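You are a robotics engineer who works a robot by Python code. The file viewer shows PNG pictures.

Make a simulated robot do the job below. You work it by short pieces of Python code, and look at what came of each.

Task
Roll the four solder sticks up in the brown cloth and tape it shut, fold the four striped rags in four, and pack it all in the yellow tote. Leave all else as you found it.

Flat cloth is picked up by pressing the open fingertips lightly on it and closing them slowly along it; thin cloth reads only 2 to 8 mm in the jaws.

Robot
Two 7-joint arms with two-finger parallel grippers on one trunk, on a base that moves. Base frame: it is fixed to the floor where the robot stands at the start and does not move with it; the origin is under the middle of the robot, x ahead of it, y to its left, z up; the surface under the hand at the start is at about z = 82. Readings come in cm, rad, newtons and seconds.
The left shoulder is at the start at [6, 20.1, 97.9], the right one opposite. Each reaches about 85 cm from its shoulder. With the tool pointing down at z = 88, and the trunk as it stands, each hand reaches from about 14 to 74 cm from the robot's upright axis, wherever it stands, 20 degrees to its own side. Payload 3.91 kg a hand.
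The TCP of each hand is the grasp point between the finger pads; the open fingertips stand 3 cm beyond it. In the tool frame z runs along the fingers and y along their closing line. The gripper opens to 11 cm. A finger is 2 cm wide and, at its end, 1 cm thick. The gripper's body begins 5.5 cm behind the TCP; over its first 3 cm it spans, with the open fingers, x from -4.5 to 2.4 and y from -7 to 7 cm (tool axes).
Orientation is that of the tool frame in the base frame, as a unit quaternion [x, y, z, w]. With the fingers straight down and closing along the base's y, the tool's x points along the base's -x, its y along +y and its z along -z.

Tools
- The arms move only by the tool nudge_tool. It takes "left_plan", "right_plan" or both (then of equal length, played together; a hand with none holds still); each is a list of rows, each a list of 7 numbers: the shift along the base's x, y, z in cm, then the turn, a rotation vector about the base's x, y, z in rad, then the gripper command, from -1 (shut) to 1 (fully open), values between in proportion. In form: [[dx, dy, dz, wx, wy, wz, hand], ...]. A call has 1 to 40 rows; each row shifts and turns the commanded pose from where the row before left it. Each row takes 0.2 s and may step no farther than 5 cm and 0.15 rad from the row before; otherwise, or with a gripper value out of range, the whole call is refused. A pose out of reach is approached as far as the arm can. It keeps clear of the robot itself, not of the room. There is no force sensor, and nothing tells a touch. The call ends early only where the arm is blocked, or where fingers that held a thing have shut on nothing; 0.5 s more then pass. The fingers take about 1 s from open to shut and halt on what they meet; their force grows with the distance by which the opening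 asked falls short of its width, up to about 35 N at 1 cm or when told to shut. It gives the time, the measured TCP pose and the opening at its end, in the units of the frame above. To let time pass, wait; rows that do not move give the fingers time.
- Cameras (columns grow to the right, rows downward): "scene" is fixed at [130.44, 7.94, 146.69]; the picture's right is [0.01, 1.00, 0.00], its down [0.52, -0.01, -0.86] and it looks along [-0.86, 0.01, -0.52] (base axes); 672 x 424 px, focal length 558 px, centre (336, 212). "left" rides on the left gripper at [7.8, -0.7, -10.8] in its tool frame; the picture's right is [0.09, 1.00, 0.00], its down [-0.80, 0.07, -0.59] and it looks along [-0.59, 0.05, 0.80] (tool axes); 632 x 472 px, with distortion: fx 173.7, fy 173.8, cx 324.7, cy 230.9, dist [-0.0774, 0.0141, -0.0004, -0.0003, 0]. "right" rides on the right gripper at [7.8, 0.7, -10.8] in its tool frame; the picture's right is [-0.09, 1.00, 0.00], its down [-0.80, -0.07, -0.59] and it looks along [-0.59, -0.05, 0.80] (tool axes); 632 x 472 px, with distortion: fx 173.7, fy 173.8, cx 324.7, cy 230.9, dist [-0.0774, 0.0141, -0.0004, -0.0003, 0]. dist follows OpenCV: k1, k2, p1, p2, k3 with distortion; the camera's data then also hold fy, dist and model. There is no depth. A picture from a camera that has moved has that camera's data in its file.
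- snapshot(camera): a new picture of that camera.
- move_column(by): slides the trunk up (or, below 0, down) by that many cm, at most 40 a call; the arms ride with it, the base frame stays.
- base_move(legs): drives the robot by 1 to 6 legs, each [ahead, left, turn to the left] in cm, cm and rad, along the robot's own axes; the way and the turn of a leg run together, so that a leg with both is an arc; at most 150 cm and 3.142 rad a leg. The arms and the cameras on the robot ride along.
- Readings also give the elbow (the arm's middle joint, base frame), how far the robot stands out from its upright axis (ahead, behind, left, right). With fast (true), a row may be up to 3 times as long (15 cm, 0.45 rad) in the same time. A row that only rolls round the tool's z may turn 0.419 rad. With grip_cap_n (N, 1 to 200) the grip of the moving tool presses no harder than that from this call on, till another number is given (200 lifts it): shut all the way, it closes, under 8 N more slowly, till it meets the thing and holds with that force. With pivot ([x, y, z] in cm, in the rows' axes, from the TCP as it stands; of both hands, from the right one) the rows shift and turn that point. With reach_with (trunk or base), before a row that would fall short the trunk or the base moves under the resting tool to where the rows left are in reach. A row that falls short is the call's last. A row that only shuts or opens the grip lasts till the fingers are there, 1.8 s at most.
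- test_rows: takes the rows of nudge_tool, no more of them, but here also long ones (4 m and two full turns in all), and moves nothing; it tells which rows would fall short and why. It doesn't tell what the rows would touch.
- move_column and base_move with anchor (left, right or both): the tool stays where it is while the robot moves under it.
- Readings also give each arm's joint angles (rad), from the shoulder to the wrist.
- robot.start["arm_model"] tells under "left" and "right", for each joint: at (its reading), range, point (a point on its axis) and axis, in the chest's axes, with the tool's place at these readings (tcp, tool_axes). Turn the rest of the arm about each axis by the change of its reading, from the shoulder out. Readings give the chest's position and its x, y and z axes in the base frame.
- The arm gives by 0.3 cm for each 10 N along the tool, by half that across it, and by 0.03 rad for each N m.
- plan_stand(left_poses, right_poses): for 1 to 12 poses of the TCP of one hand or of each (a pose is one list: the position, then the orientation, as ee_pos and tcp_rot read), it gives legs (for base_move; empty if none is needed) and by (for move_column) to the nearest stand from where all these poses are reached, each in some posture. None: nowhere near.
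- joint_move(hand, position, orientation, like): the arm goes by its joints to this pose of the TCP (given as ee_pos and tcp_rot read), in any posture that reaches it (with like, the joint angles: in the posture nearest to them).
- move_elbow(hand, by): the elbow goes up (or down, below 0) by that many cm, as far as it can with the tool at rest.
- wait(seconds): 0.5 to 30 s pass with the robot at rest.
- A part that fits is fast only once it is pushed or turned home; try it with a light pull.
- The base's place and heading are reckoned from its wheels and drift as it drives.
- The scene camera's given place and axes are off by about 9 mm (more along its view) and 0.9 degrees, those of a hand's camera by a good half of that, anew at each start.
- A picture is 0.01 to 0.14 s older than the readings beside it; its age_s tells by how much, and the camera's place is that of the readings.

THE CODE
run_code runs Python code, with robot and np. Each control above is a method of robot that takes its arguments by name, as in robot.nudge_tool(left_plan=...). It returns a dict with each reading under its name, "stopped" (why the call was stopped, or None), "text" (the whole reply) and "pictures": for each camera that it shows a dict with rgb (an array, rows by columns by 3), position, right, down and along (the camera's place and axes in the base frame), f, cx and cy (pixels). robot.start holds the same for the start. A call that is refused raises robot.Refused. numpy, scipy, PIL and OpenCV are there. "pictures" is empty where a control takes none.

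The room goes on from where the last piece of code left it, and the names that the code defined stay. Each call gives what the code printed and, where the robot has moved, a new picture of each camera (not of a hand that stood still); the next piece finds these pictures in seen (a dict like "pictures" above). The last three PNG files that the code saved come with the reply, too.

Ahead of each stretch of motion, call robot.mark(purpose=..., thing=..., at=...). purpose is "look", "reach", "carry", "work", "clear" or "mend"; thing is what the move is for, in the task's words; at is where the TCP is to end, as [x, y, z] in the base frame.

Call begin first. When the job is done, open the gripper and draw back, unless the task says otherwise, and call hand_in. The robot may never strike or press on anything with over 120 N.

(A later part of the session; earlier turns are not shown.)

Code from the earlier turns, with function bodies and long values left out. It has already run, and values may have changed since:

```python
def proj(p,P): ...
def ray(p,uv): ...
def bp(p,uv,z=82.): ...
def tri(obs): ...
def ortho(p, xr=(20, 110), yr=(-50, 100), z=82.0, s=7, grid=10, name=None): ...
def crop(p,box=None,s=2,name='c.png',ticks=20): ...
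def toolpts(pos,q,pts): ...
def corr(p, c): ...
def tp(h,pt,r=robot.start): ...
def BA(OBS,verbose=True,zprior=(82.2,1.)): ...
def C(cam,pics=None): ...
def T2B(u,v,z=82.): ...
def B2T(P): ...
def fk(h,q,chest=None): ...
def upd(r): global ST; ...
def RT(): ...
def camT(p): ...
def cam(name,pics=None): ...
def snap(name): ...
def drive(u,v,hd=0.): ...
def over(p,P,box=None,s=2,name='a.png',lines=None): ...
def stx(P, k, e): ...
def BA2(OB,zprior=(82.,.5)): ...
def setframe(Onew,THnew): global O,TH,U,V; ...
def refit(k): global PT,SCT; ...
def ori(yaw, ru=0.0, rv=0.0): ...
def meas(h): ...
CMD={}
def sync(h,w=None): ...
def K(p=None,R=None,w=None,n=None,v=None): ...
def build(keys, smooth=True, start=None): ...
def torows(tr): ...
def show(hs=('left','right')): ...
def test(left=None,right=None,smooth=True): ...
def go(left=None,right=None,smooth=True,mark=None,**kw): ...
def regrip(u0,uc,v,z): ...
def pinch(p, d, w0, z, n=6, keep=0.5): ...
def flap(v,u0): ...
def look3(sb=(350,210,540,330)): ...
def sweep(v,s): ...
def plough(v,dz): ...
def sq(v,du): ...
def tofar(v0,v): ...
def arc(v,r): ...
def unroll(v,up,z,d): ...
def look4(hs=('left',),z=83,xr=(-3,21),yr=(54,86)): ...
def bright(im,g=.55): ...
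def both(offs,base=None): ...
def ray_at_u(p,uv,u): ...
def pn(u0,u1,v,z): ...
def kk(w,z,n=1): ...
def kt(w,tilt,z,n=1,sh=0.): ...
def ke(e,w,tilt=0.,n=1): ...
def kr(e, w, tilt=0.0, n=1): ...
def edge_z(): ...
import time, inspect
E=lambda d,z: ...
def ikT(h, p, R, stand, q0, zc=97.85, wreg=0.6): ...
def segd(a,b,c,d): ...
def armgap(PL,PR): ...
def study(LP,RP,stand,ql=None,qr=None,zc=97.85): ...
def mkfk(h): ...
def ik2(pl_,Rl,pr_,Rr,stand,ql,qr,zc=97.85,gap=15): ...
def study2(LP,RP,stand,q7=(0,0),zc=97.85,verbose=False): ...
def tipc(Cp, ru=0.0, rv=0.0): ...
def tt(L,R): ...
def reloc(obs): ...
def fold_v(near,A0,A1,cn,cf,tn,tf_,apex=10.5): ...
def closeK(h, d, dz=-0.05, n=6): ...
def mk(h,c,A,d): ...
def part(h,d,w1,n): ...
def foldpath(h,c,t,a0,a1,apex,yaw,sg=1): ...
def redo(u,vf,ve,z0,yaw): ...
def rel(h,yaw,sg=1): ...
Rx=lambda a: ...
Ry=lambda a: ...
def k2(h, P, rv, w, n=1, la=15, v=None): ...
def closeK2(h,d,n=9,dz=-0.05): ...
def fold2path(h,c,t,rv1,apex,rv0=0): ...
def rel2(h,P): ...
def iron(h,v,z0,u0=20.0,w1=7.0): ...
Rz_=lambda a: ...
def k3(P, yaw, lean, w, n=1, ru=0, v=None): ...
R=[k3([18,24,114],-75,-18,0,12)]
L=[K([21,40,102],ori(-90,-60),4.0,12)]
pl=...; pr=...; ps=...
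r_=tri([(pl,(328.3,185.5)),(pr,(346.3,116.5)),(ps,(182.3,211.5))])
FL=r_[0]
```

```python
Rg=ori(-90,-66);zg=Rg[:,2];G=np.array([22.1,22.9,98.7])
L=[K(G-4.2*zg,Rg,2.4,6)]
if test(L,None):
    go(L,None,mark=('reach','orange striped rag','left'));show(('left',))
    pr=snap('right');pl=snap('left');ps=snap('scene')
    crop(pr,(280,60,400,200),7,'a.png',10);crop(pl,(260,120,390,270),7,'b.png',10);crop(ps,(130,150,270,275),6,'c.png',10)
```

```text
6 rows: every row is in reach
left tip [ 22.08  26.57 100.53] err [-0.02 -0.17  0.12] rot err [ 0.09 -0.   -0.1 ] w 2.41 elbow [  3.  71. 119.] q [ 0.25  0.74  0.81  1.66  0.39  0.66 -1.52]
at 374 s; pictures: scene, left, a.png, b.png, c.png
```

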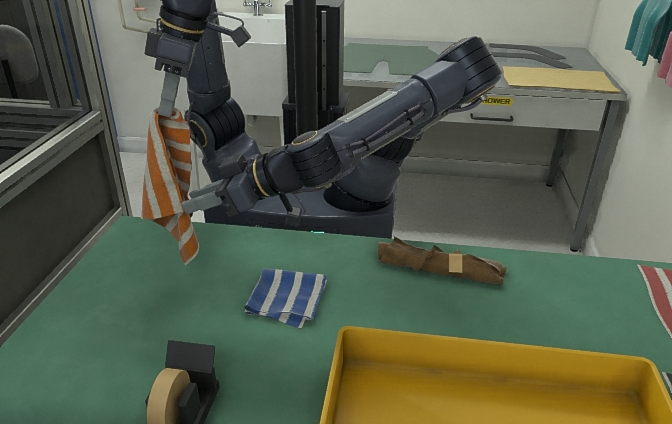

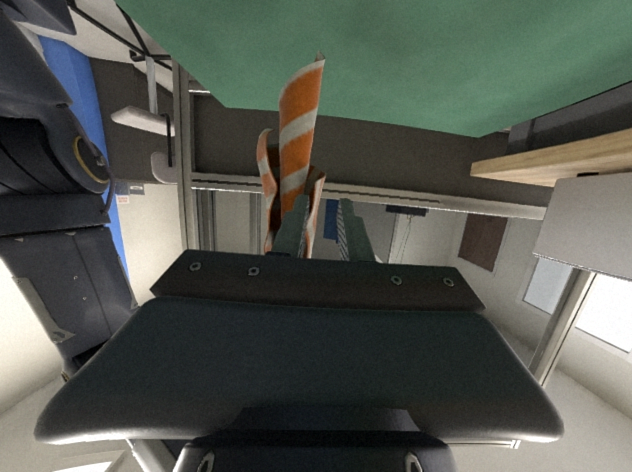

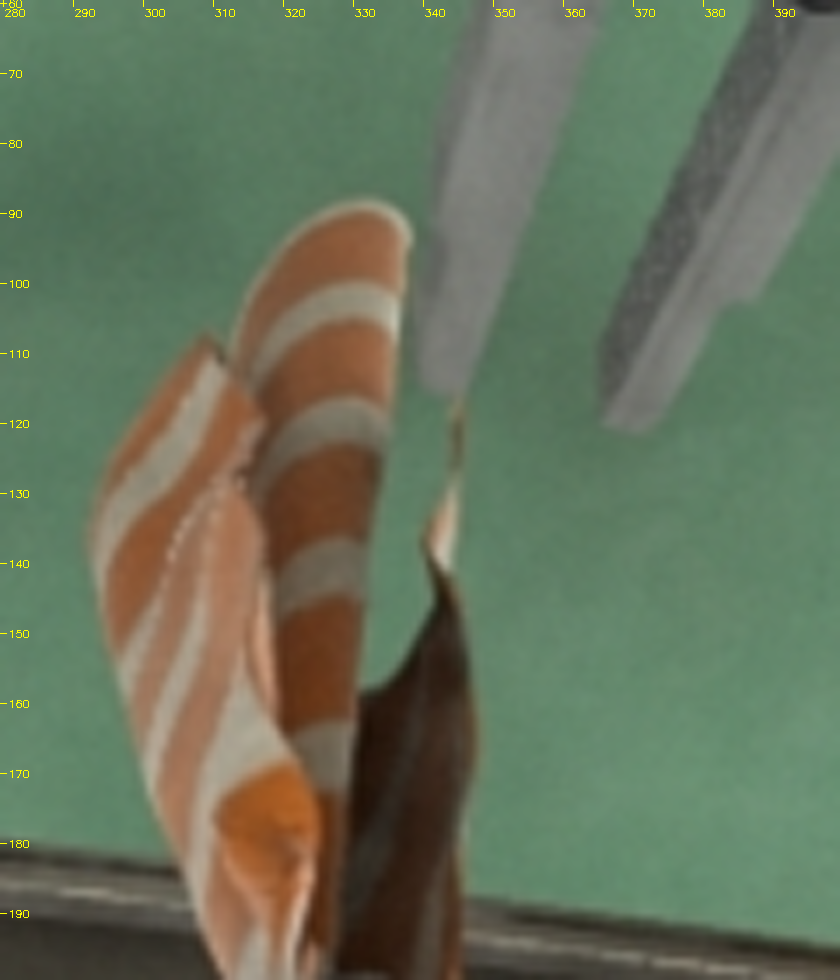

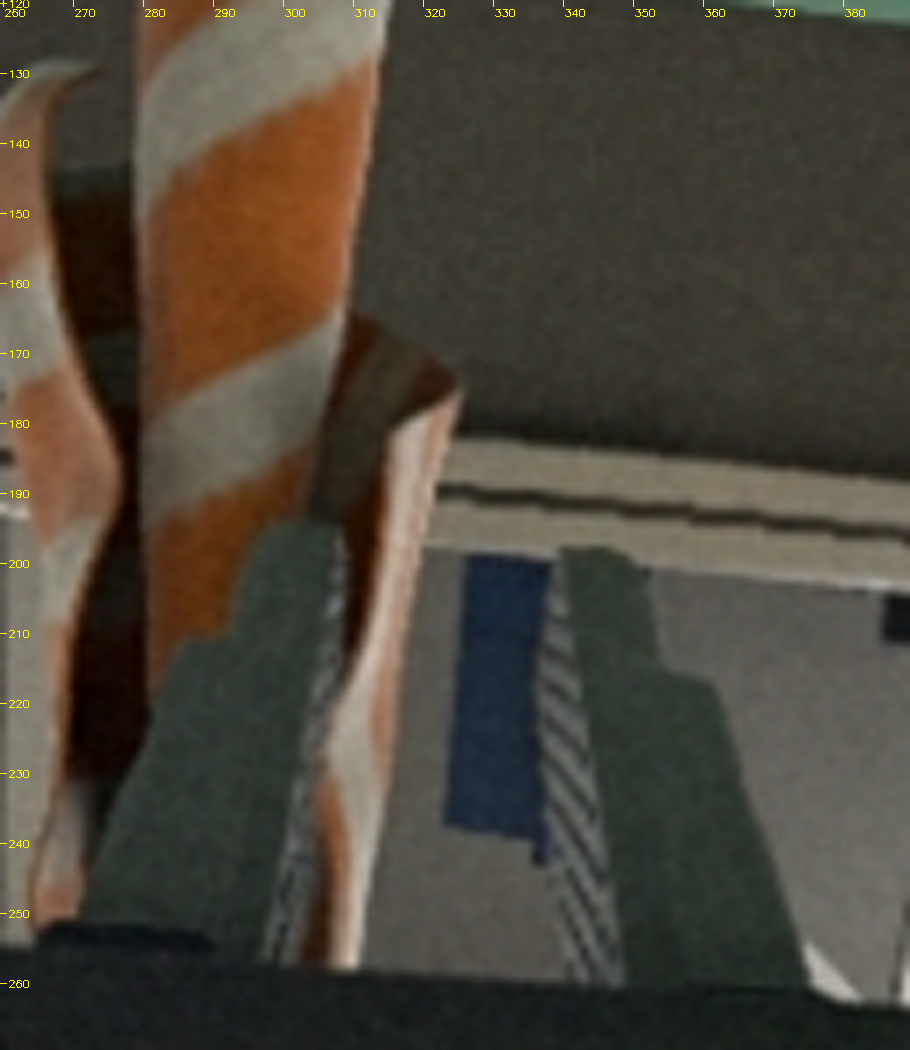

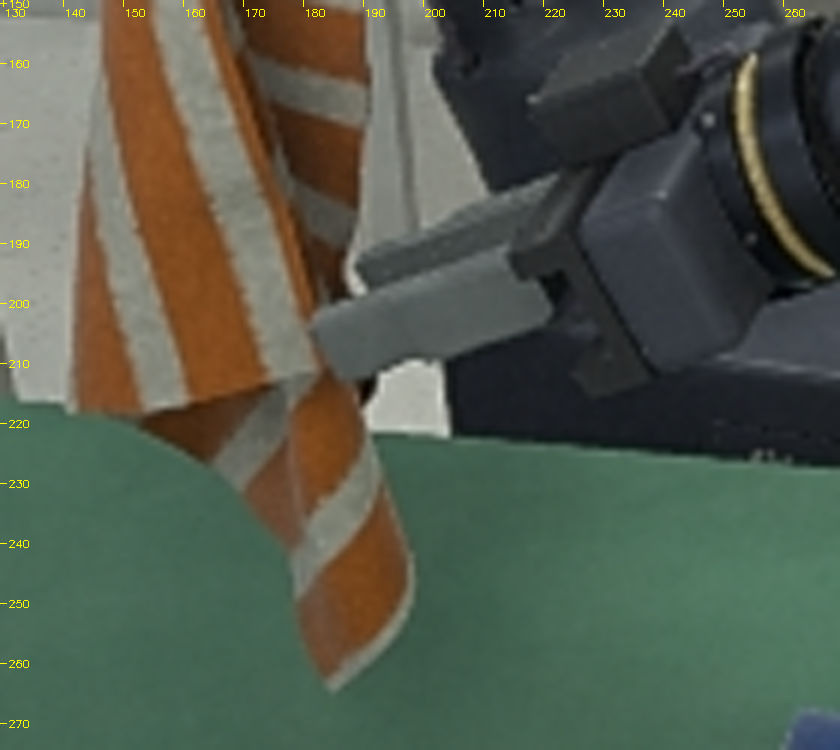

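```python
G=np.array([21.85,23.0,98.7])
go([K(G-3*zg,Rg,2.4,1),K(G,Rg,2.2,3),K(G,Rg,0.0,1)],None,smooth=False,mark=('reach','orange striped rag','left'));show(('left',))
pr=snap('right');pl=snap('left');ps=snap('scene')
crop(pr,(280,60,400,200),7,'a.png',10);crop(pl,(260,120,390,270),7,'b.png',10);crop(ps,(130,150,270,275),6,'c.png',10)
```

```text
left tip [21.79 22.86 98.82] err [-0.06 -0.14  0.12] rot err [-0.03  0.06  0.14] w 0.2 elbow [  5.  69. 118.] q [ 0.17  0.81  0.79  1.65  0.38  0.56 -1.51]
at 376 s; pictures: scene, left, a.png, b.png, c.png
```

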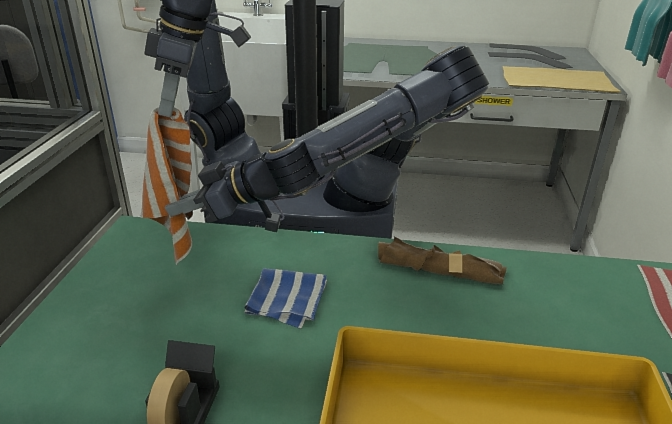

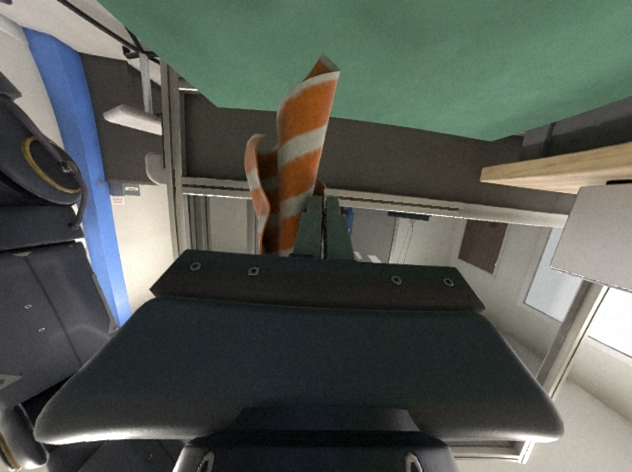

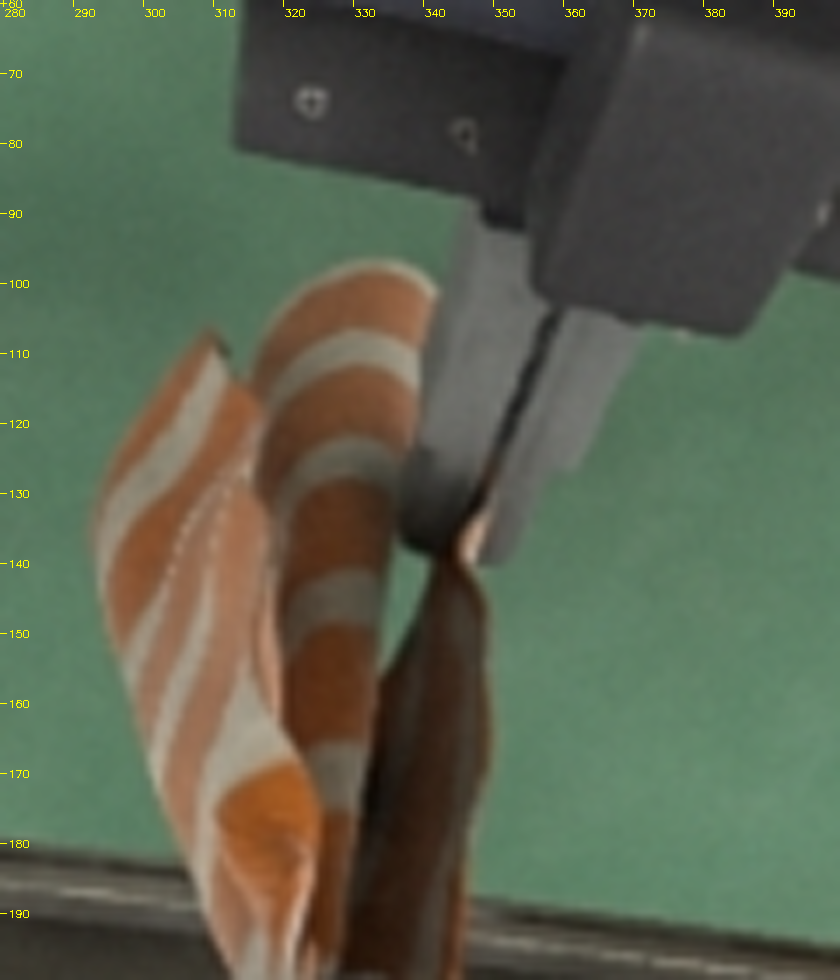

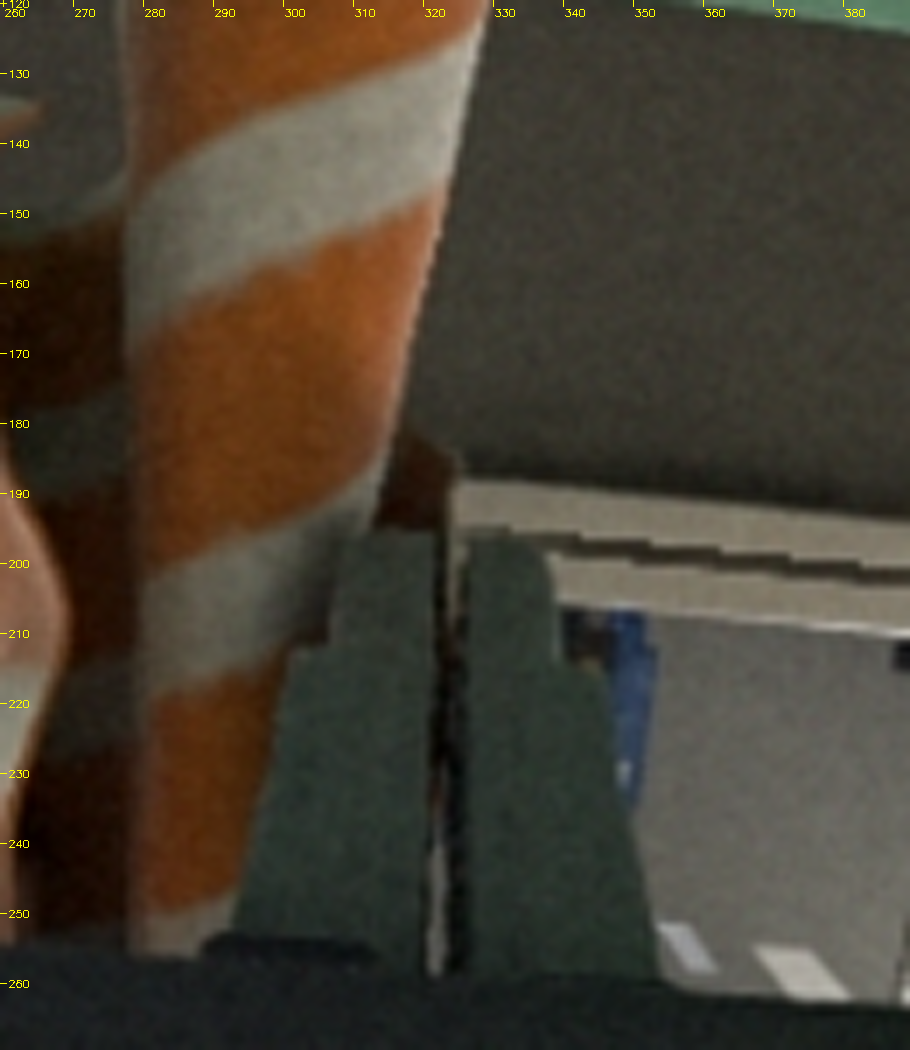

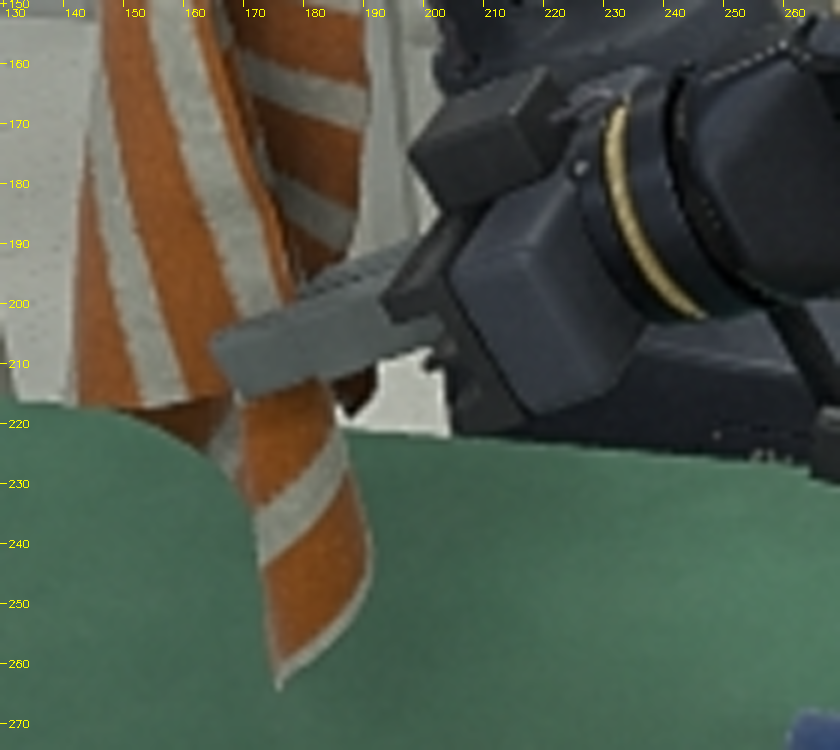

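```python
L=[K([21,32,105.5],ori(-90,-52),0,7),K([20.5,33,108],ori(-90,-46),0,3),K([16,37,119.5],ori(-90,-15),0,8)]
R=[K([17.5,20,112],ori(-85,28),0,7),K([17.5,19,112],ori(-88,32),3.0,3),K([17,22,102],ori(-90,52),3.0,8)]
R[2]=K([17,20,103],ori(-90,50),3.0,8)
tr=build({'left':L,'right':R},True)
print(max(np.linalg.norm(a[0]-b[0]) for a,b in list(zip(tr['left'],tr['right']))[:10]))
print(study2([(k['p'],k['R']) for k in L],[(k['p'],k['R']) for k in R],(-25.6,37.1,0),(-1.5,1.7),verbose=True))
test(L,R)
```

```text
16.01985496413437
L [-0.11  0.45  0.3   1.54  0.47  1.01 -1.42] [ -5.  66. 127.] R [-0.3   0.2  -0.22  1.31  0.18  1.63  1.58] [-14.   7. 130.] e 0.0 gap 29.2
L [-0.19  0.42  0.26  1.45  0.34  1.12 -1.28] [ -6.  65. 128.] R [-0.25  0.19 -0.24  1.31  0.25  1.64  1.56] [-14.   7. 130.] e 0.0 gap 29.2
L [-0.6   0.47  0.13  0.89 -0.13  1.84 -0.88] [ -7.  59. 129.] R [-0.05  0.23 -0.3   1.64  0.58  1.45  1.21] [-12.   6. 129.] e 0.0 gap 29.2
(np.float64(0.006636729024288534), np.float64(29.24000854993035), np.float64(1.9996163761589116), np.float64(66.02499343586928))
18 rows: every row is in reach
at 378 s; pictures: scene
```

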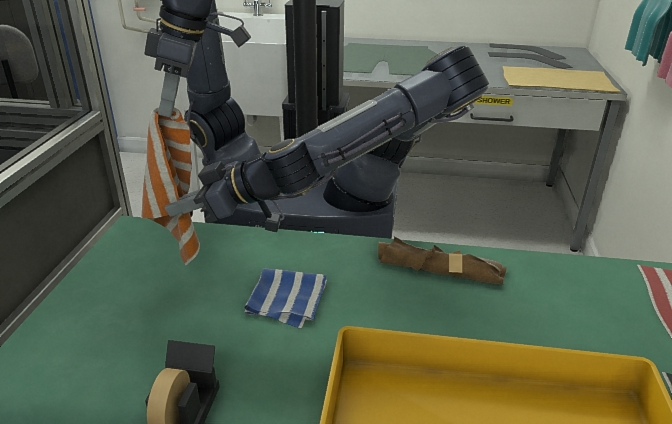

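```python
L=[K([20,33,111],ori(-90,-48),0,8),K([19.5,33.5,114],ori(-90,-40),0,3),K([16,36,120],ori(-90,-15),0,7)]
R=[K([17.5,19.5,115],ori(-85,26),0,8),K([17.5,19.5,115],ori(-88,30),3.0,3),K([17,22,103],ori(-90,47),3.0,7)]
tr=build({'left':L,'right':R},True)
print([round(np.linalg.norm(a[0]-b[0]),1) for a,b in list(zip(tr['left'],tr['right']))[:11]])
if test(L,R):
    go(L,R,mark=('carry','orange striped rag','left'));show()
    time.sleep(1.0)
    pr=snap('right');pl=snap('left');ps=snap('scene')
    crop(pr,(220,60,420,270),5,'a.png',10);crop(pl,(230,40,420,230),5,'b.png',10);crop(ps,(150,60,330,300),4,'c.png',10)
```

```text
[np.float64(16.0), np.float64(15.4), np.float64(14.4), np.float64(13.5), np.float64(12.9), np.float64(12.8), np.float64(13.2), np.float64(13.8), np.float64(14.3), np.float64(14.2), np.float64(14.1)]
18 rows: every row is in reach
left tip [ 15.96  35.86 120.11] err [-0.04 -0.14  0.11] rot err [-0.06 -0.2   0.37] w 0.2 elbow [ -5.  61. 128.] q [-0.44  0.5   0.51  0.87 -0.31  1.88 -0.74]
right tip [ 16.88  21.91 103.02] err [-0.12 -0.09  0.02] rot err [ 0.41  0.1  -0.21] w 3.01 elbow [-12.   9. 130.] q [-0.43  0.24 -0.64  1.67  0.62  1.43  1.22]
at 385 s; pictures: scene, right, left, a.png, b.png, c.png
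```

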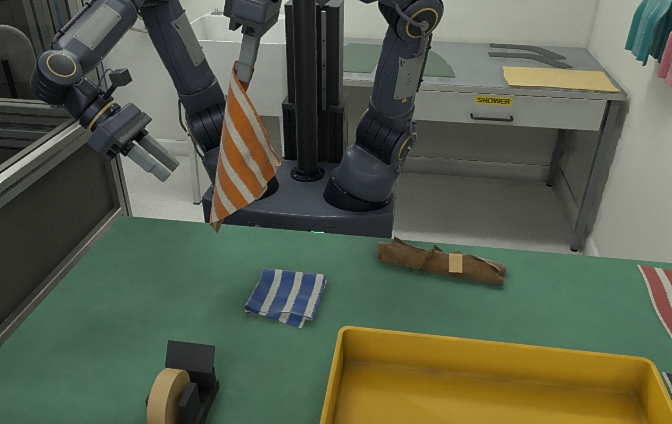

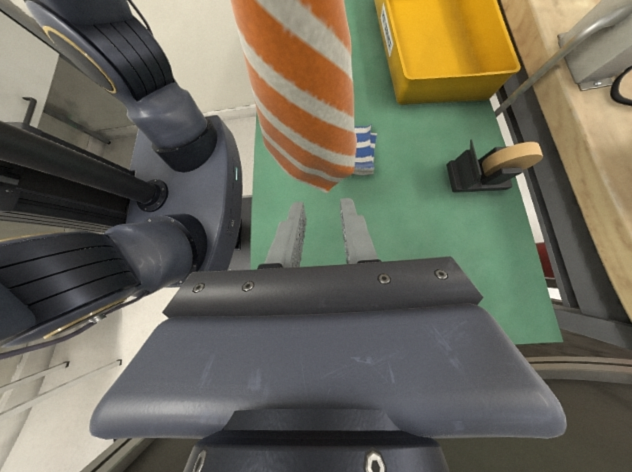

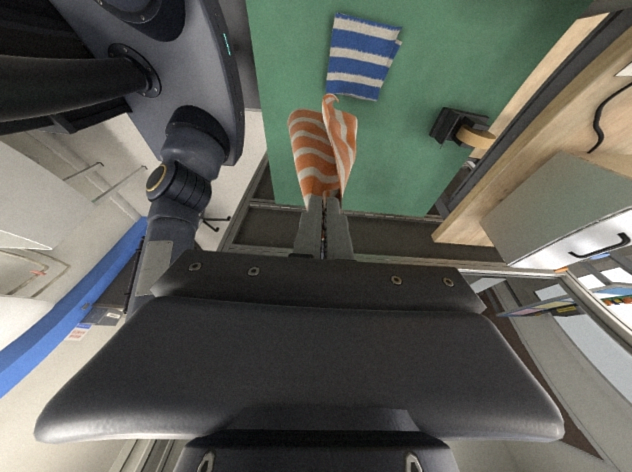

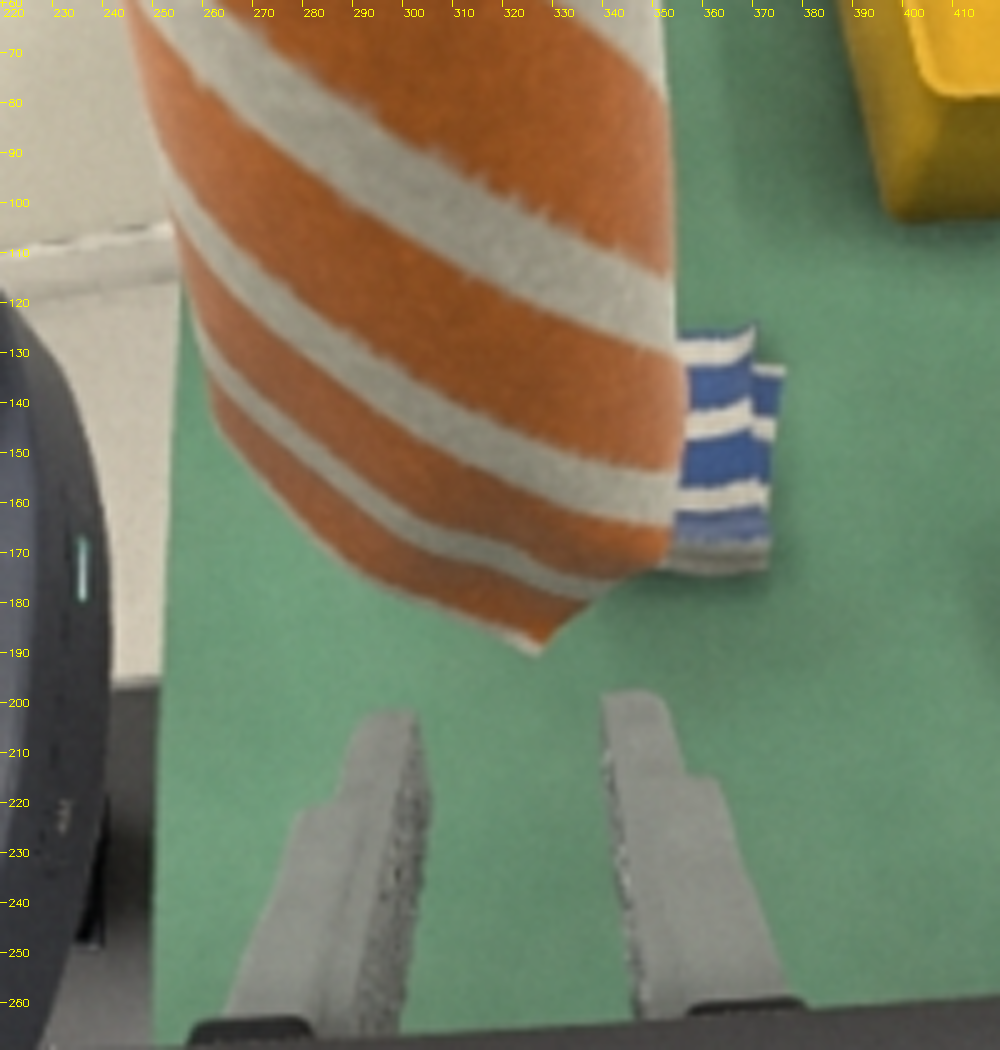

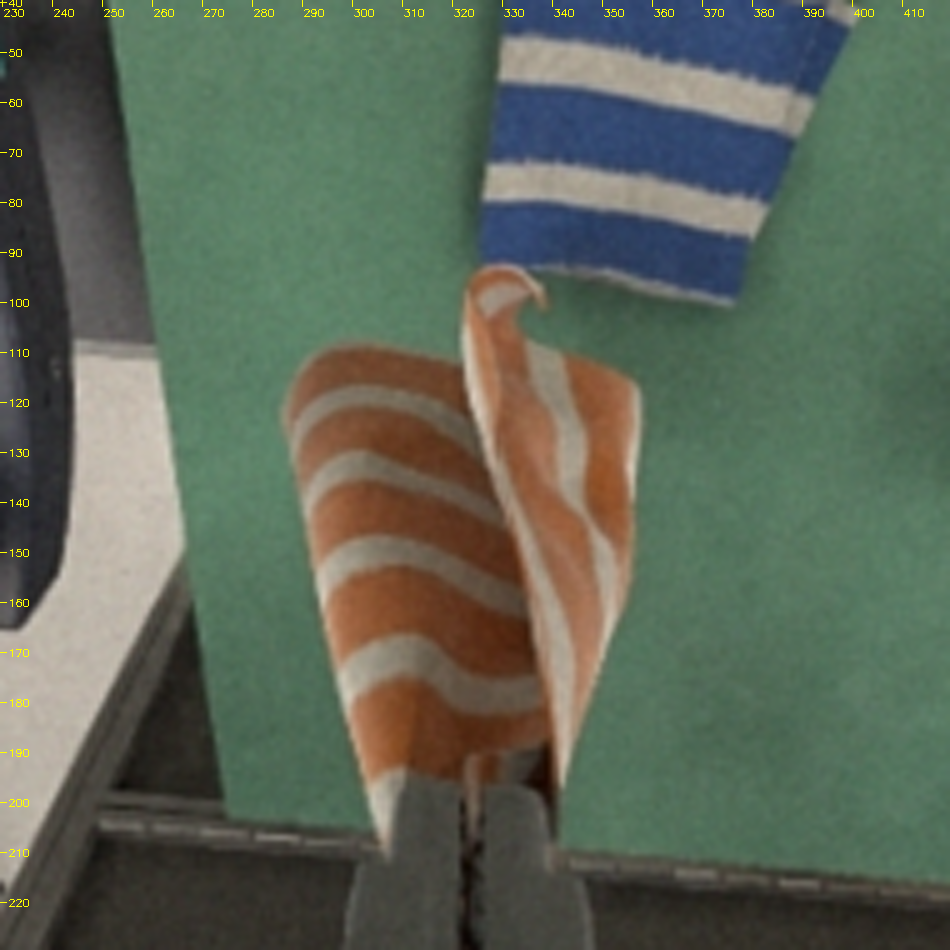

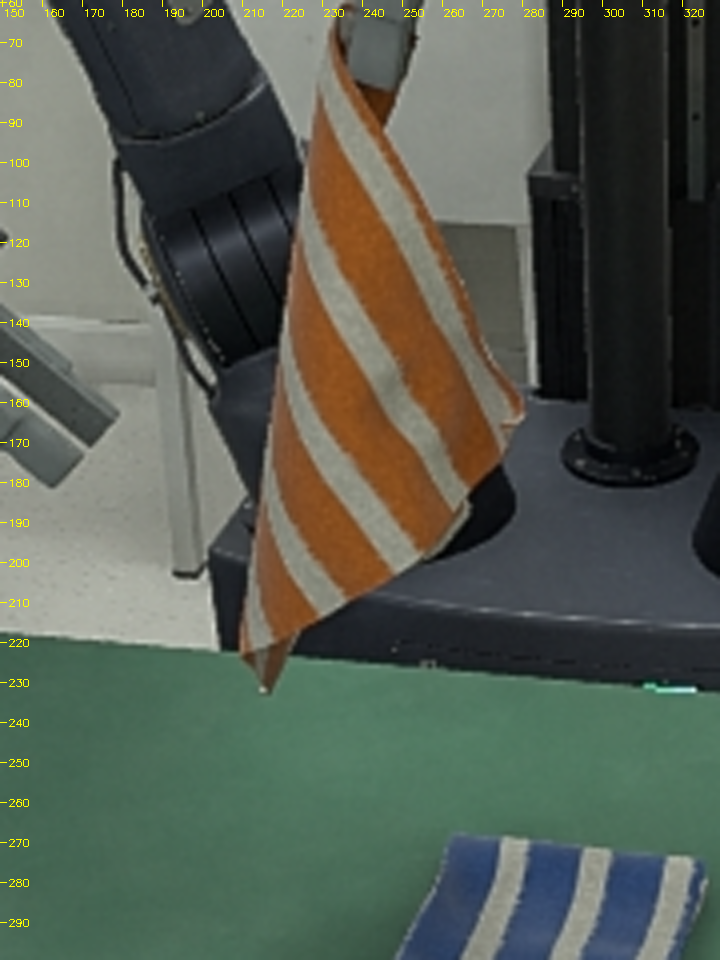

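```python
print('NL',tri([(ps,(280,163)),(pl,(326,94))]),'tip',tri([(ps,(276,166)),(pl,(338.5,100))]),'NR',tri([(ps,(215.3,233)),(pr,(326.5,190.5))]))
def oriL(yaw,lean): return Rz_(yaw)@Ry(lean)@ori(0)   # lean>0: toward the side away from the camera
L=[K([15,33,119],oriL(-175,28),0,13)]
R=[K([24,16,102],oriL(-55,40),3.0,13)]
print(study2([(k['p'],k['R']) for k in L],[(k['p'],k['R']) for k in R],(-25.6,37.1,0),(-2.2,1.0),verbose=True))
if test(L,R):
    go(L,R,mark=('carry','orange striped rag','left'));show()
    time.sleep(1.0)
    pr=snap('right');pl=snap('left');ps=snap('scene')
    crop(pr,(200,0,440,230),4,'a.png',20);crop(pl,(230,20,420,230),5,'b.png',10);crop(ps,(120,60,330,300),4,'c.png',10)
```

```text
NL (array([ 15.48,  40.98, 105.44]), [array([0.2, 0. ]), array([0. , 0.4])]) tip (array([ 17.06,  40.61, 105.63]), [array([-0.1, -0. ]), array([-0. , -0.2])]) NR (array([17.14, 28.8 , 91.25]), [array([ 1.2, -0.7]), array([1. , 1.2])])
L [-0.87  0.42  0.22  1.17 -0.7   1.64 -2.09] [-11.  58. 131.] R [0.21 0.69 0.25 0.92 0.08 1.93 1.06] [  1.   4. 121.] e 0.1 gap 29.2
(np.float64(0.10616688849370252), np.float64(29.24000854993035), np.float64(3.652883194937999), np.float64(57.83231455458621))
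13 rows: every row is in reach
left tip [ 15.    32.85 119.18] err [-0.   -0.15  0.18] rot err [ 0.17 -0.25 -0.17] w 0.2 elbow [ -7.  59. 129.] q [-0.62  0.46  0.65  1.17 -0.88  1.74 -1.99]
right tip [ 23.93  15.89 102.05] err [-0.07 -0.11  0.05] rot err [-0.06  0.37 -0.08] w 3.01 elbow [  2.  12. 123.] q [-0.17  0.72 -0.56  0.93  0.49  2.01  0.79]
at 392 s; pictures: scene, right, left, a.png, b.png, c.png
```

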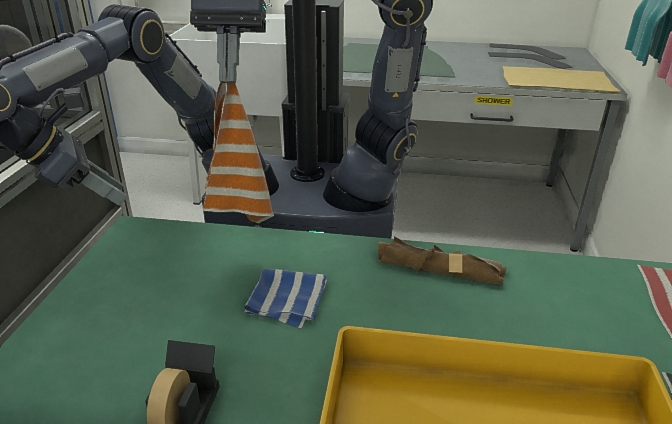

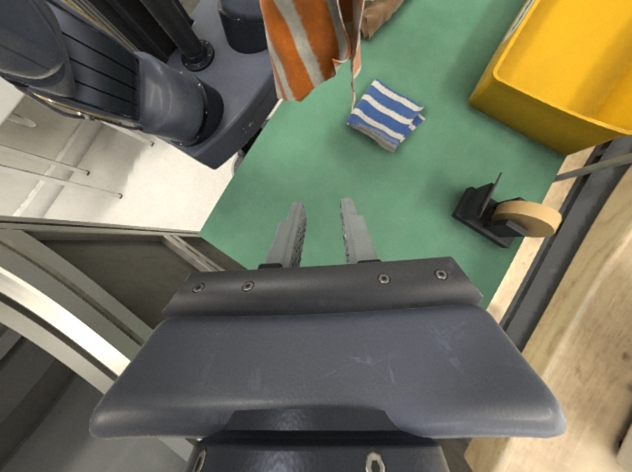

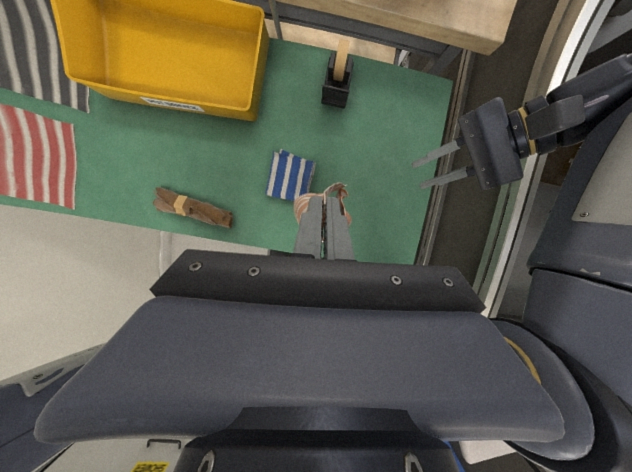

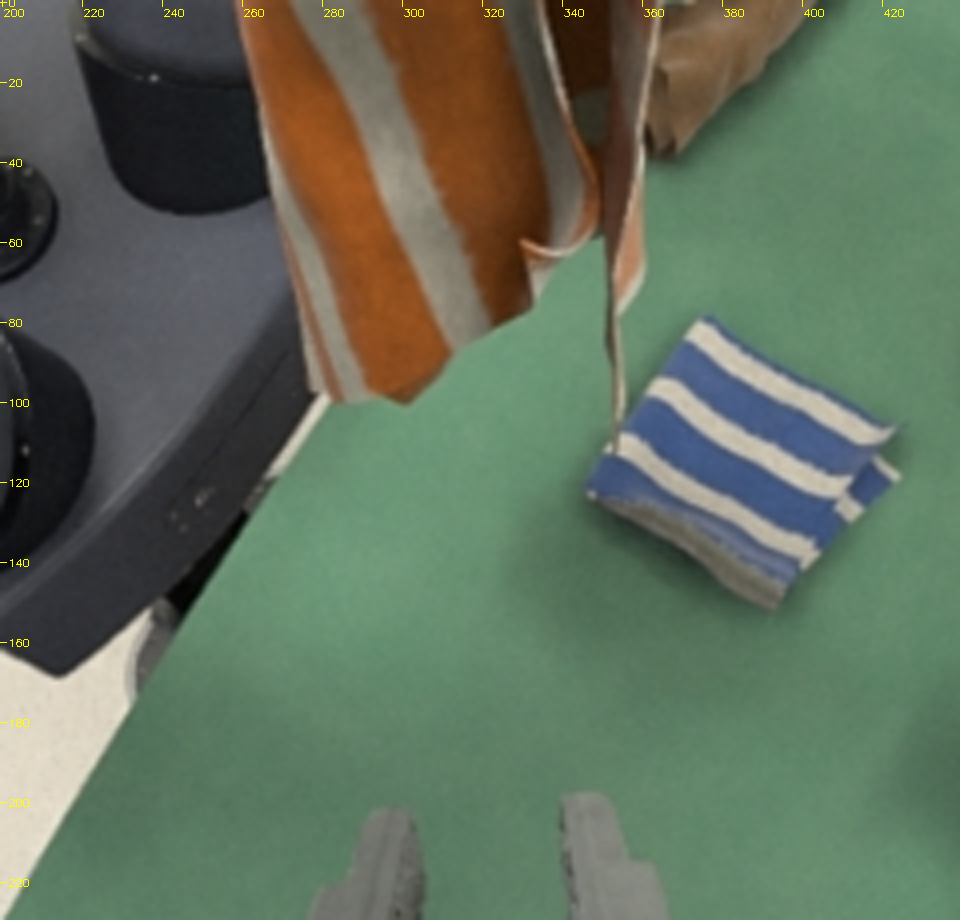

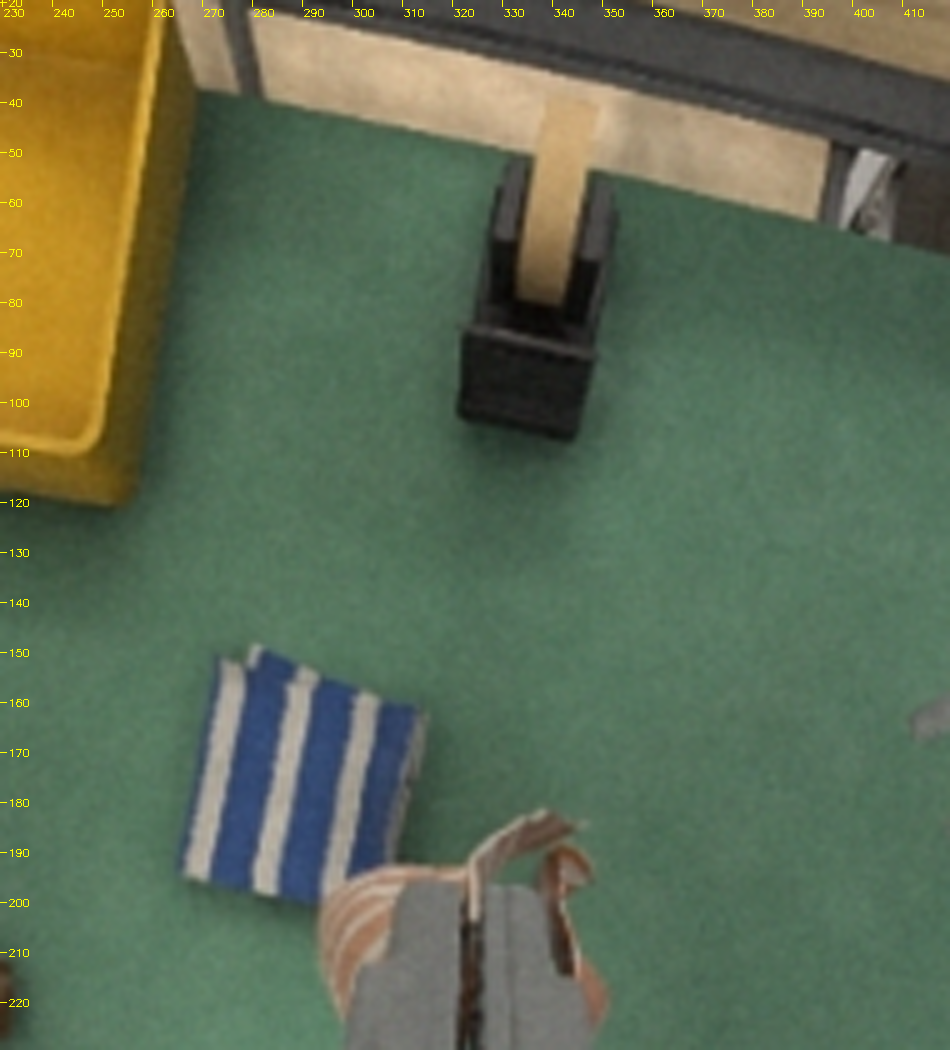

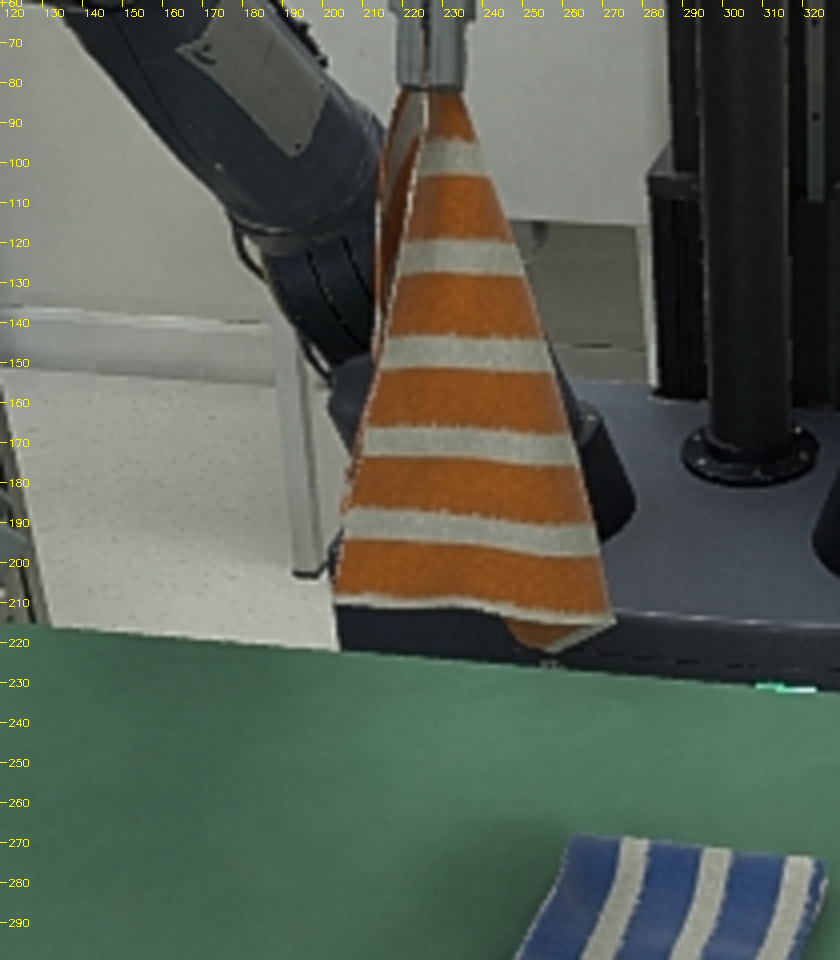

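```python
r_=tri([(ps,(203,210.3)),(pr,(353.3,113)),(pl,(347,184.5))]);print('FR',r_);FR=r_[0]
print('FR2',tri([(ps,(203,210.3)),(pr,(353.3,113))]))
print('edge',tri([(ps,(206,187.5)),(pr,(352.3,72))]))
print('mid',tri([(ps,(237,212)),(pr,(360,68))]))
print('NL',tri([(pr,(330,59.5)),(pl,(348,196))]),tri([(pr,(348,48)),(pl,(341,190))]))
Rg=oriL(-98,0);Rg=Rz_(-5)@ori(-90,62);zg=Rg[:,2];print(zg,Rg[:,1])
G=FR+np.array([0.2,2.3,1.0])
R=[K(G-5*zg+[1,0,0],Rg,3.0,6),K(G,Rg,2.4,3)]
test(None,R)
print(study2([(CMD['left'][0],CMD['left'][1])]*2,[(k['p'],k['R']) for k in R],(-25.6,37.1,0),(-2.0,1.0),verbose=True))
```

```text
FR (array([20.47, 28.17, 97.97]), [array([-0.4, -0.7]), array([0. , 1.3]), array([-0.8, -0. ])])
FR2 (array([20.43, 28.28, 97.9 ]), [array([ 0.3, -0.4]), array([0.2, 0.8])])
edge (array([ 19.5 ,  29.01, 102.02]), [array([ 0.6, -0.9]), array([0.4, 2.3])])
mid (array([18.4 , 33.97, 97.49]), [array([ 2. , -3.4]), array([1.2, 6.5])])
NL (array([ 17.63,  28.16, 103.38]), [array([ 1.6, -0.1]), array([0.3, 0.8])]) (array([ 18.5 ,  29.67, 103.64]), [array([ 0.3, -0. ]), array([0. , 0.2])])
[ 0.08  0.88 -0.47] [ 1.   -0.09  0.  ]
10 rows: every row is in reach
L [-0.86  0.42  0.24  1.17 -0.71  1.65 -2.09] [-11.  58. 130.] R [-0.05  0.37 -0.25  1.68  0.86  1.3   1.12] [ -8.   7. 128.] e 0.0 gap 29.1
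L [-0.86  0.42  0.24  1.17 -0.71  1.65 -2.09] [-11.  58. 130.] R [-0.1   0.4  -0.21  1.78  0.91  1.17  1.08] [ -7.   7. 128.] e 0.0 gap 27.5
(np.float64(0.0038459031186401853), np.float64(27.498700722893876), np.float64(5.400226610235901), np.float64(57.924238599834254))
at 394 s; pictures: scene
```

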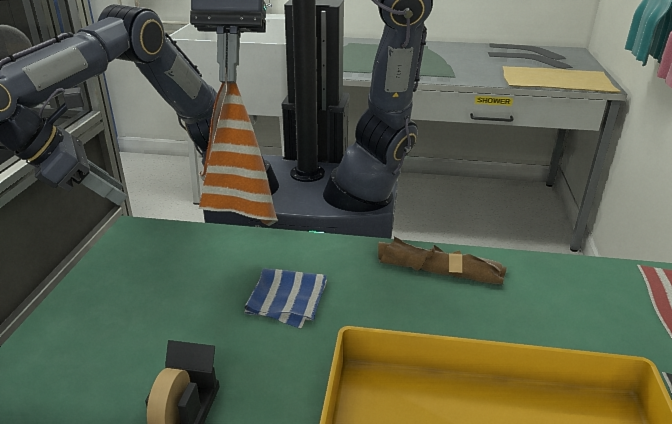

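```python
Rg=Rz_(12)@ori(-90,62);zg=Rg[:,2]
G=FR+np.array([-0.6,2.3,1.0])
go(None,[K(G-5*zg,Rg,2.8,6)],mark=('reach','orange striped rag','right'));show(('right',))
time.sleep(1.5)
pr=snap('right');pl=snap('left');ps=snap('scene')
crop(pr,(250,90,400,260),6,'a.png',10);crop(pl,(280,150,400,240),9,'b.png',10);crop(ps,(150,140,300,260),7,'c.png',10)
```

```text
right tip [ 20.7   26.1  101.42] err [-0.09 -0.05  0.1 ] rot err [-0.01  0.35 -0.26] w 2.7 elbow [ -3.  11. 127.] q [-0.25  0.55 -0.54  1.48  0.88  1.66  0.98]
at 397 s; pictures: scene, right, a.png, b.png, c.png
```

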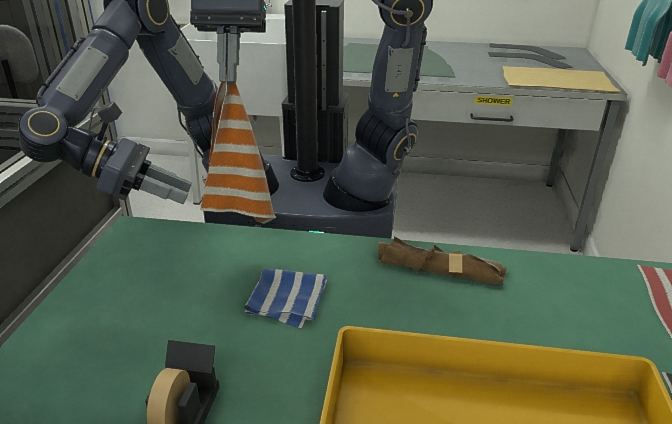

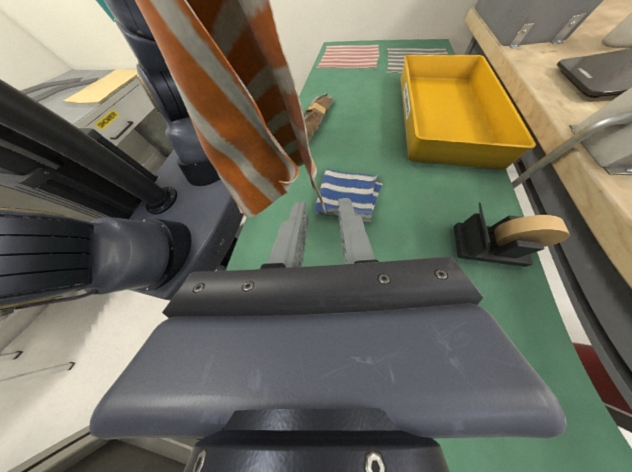

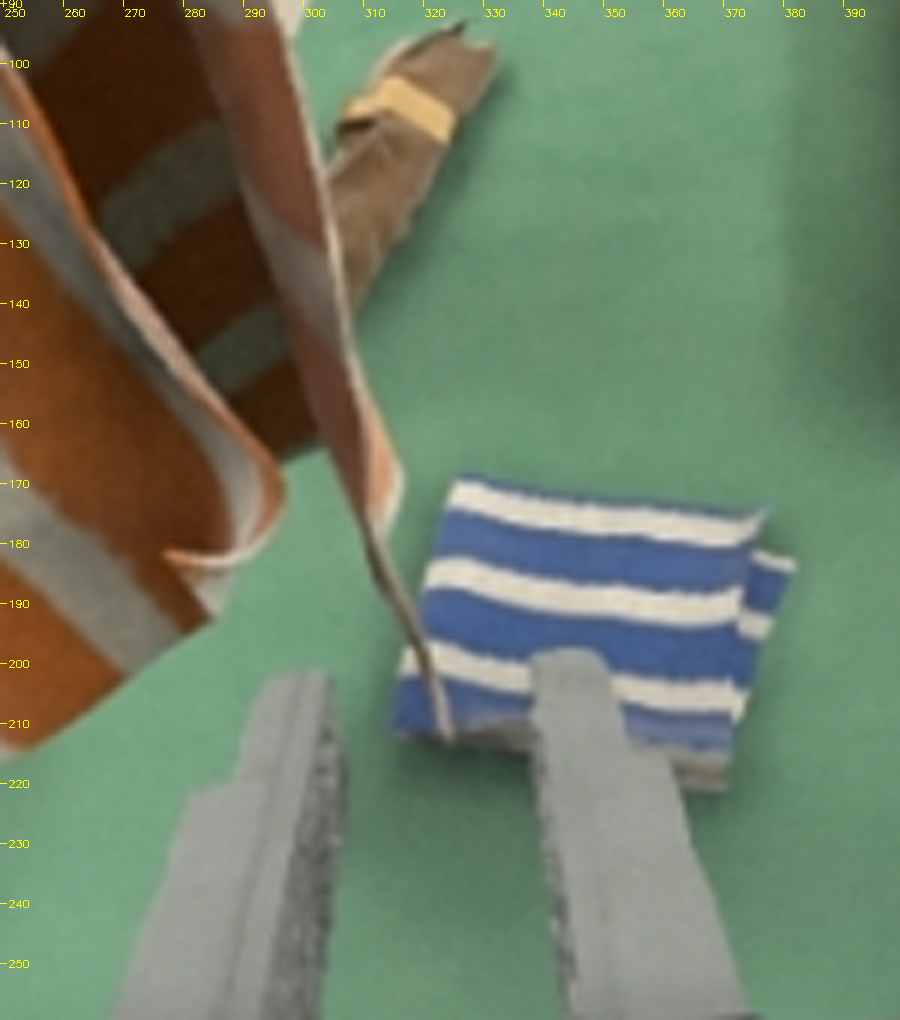

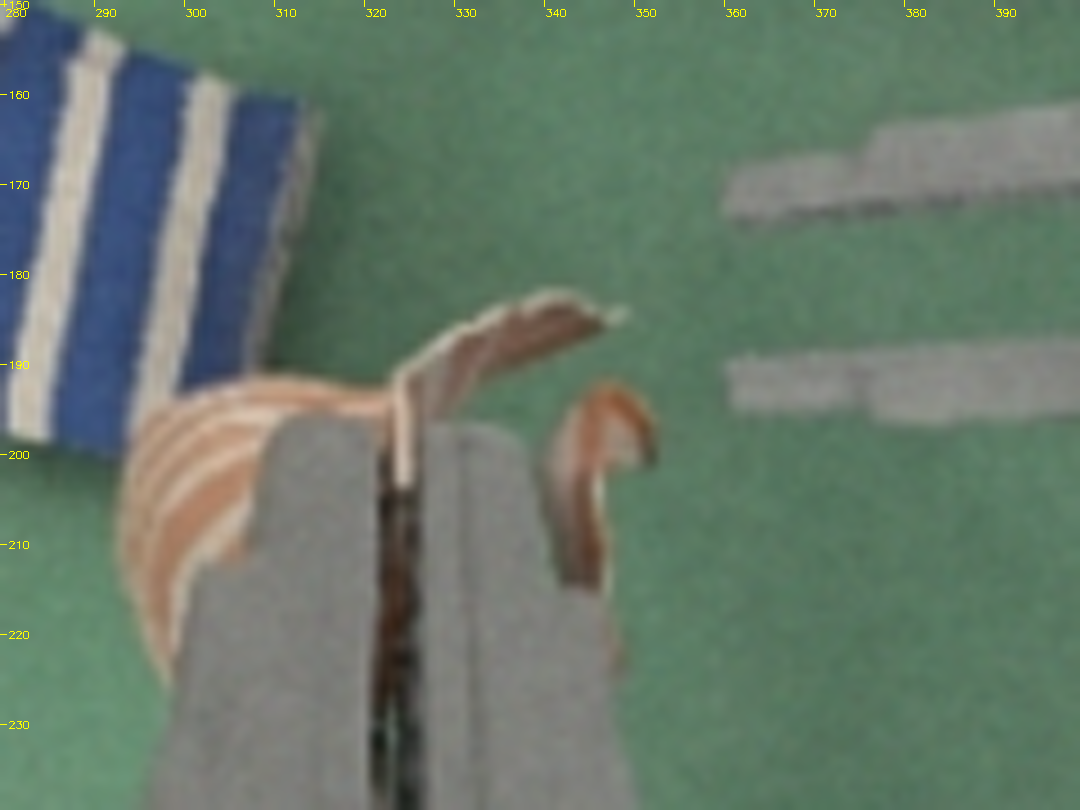

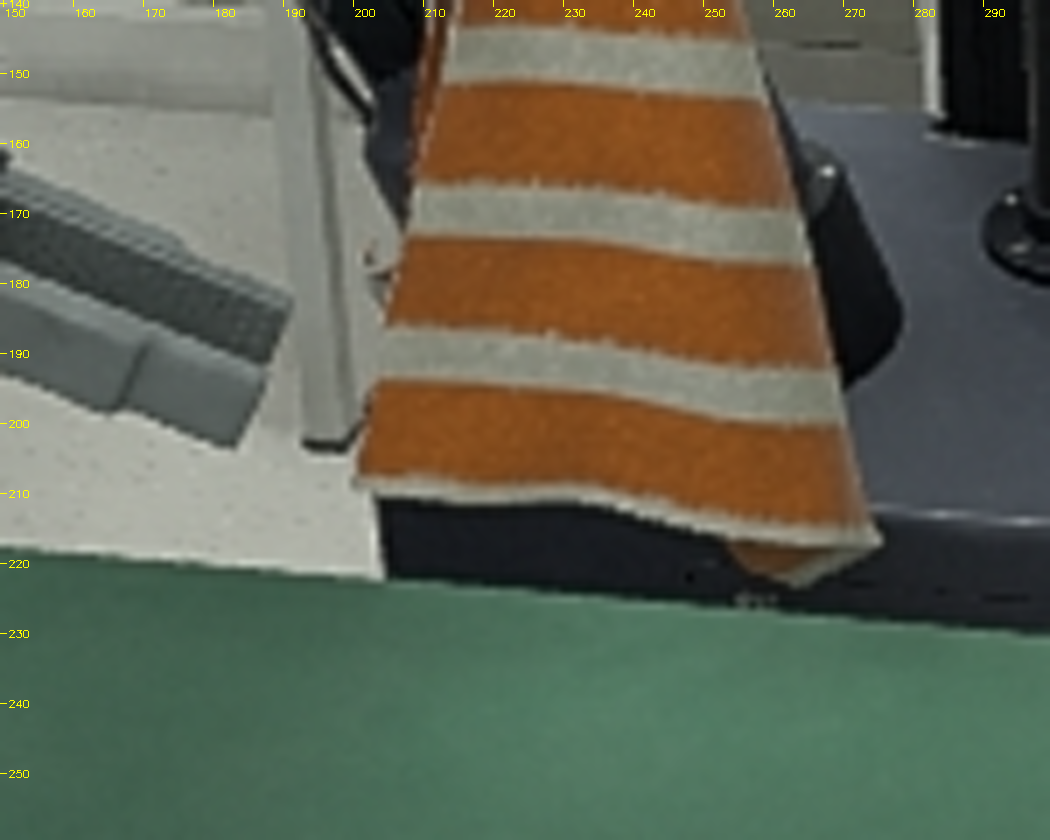

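```python
r_=tri([(ps,(200.3,208.8)),(pr,(324.5,213.5)),(pl,(349.3,184.5))]);print(r_);FR=r_[0]
G=FR+np.array([-0.35,2.2,0.95]);print(G)
go(None,[K(G-2.5*zg,Rg,2.5,2),K(G,Rg,2.3,2),K(G,Rg,0.0,1)],smooth=False,mark=('reach','orange striped rag','right'));show()
pr=snap('right');pl=snap('left');ps=snap('scene')
crop(pr,(250,90,400,260),6,'a.png',10);crop(ps,(150,140,300,260),7,'c.png',10)
```

```text
(array([20.45, 27.67, 98.14]), [array([-0.6, -0.3]), array([0.9, 0.3]), array([-0.6,  0.4])])
[20.1  29.87 99.09]
left tip [ 14.99  32.85 119.15] err [-0.01 -0.15  0.15] rot err [ 0.1  -0.15  0.05] w 0.2 elbow [ -7.  59. 129.] q [-0.62  0.46  0.65  1.17 -0.88  1.74 -1.99]
right tip [20.01 29.76 99.16] err [-0.09 -0.11  0.07] rot err [ 0.17  0.23 -0.16] w 0.2 elbow [ -2.  12. 127.] q [-0.3   0.56 -0.51  1.57  0.91  1.55  0.95]
at 399 s; pictures: scene, right, a.png, c.png
```

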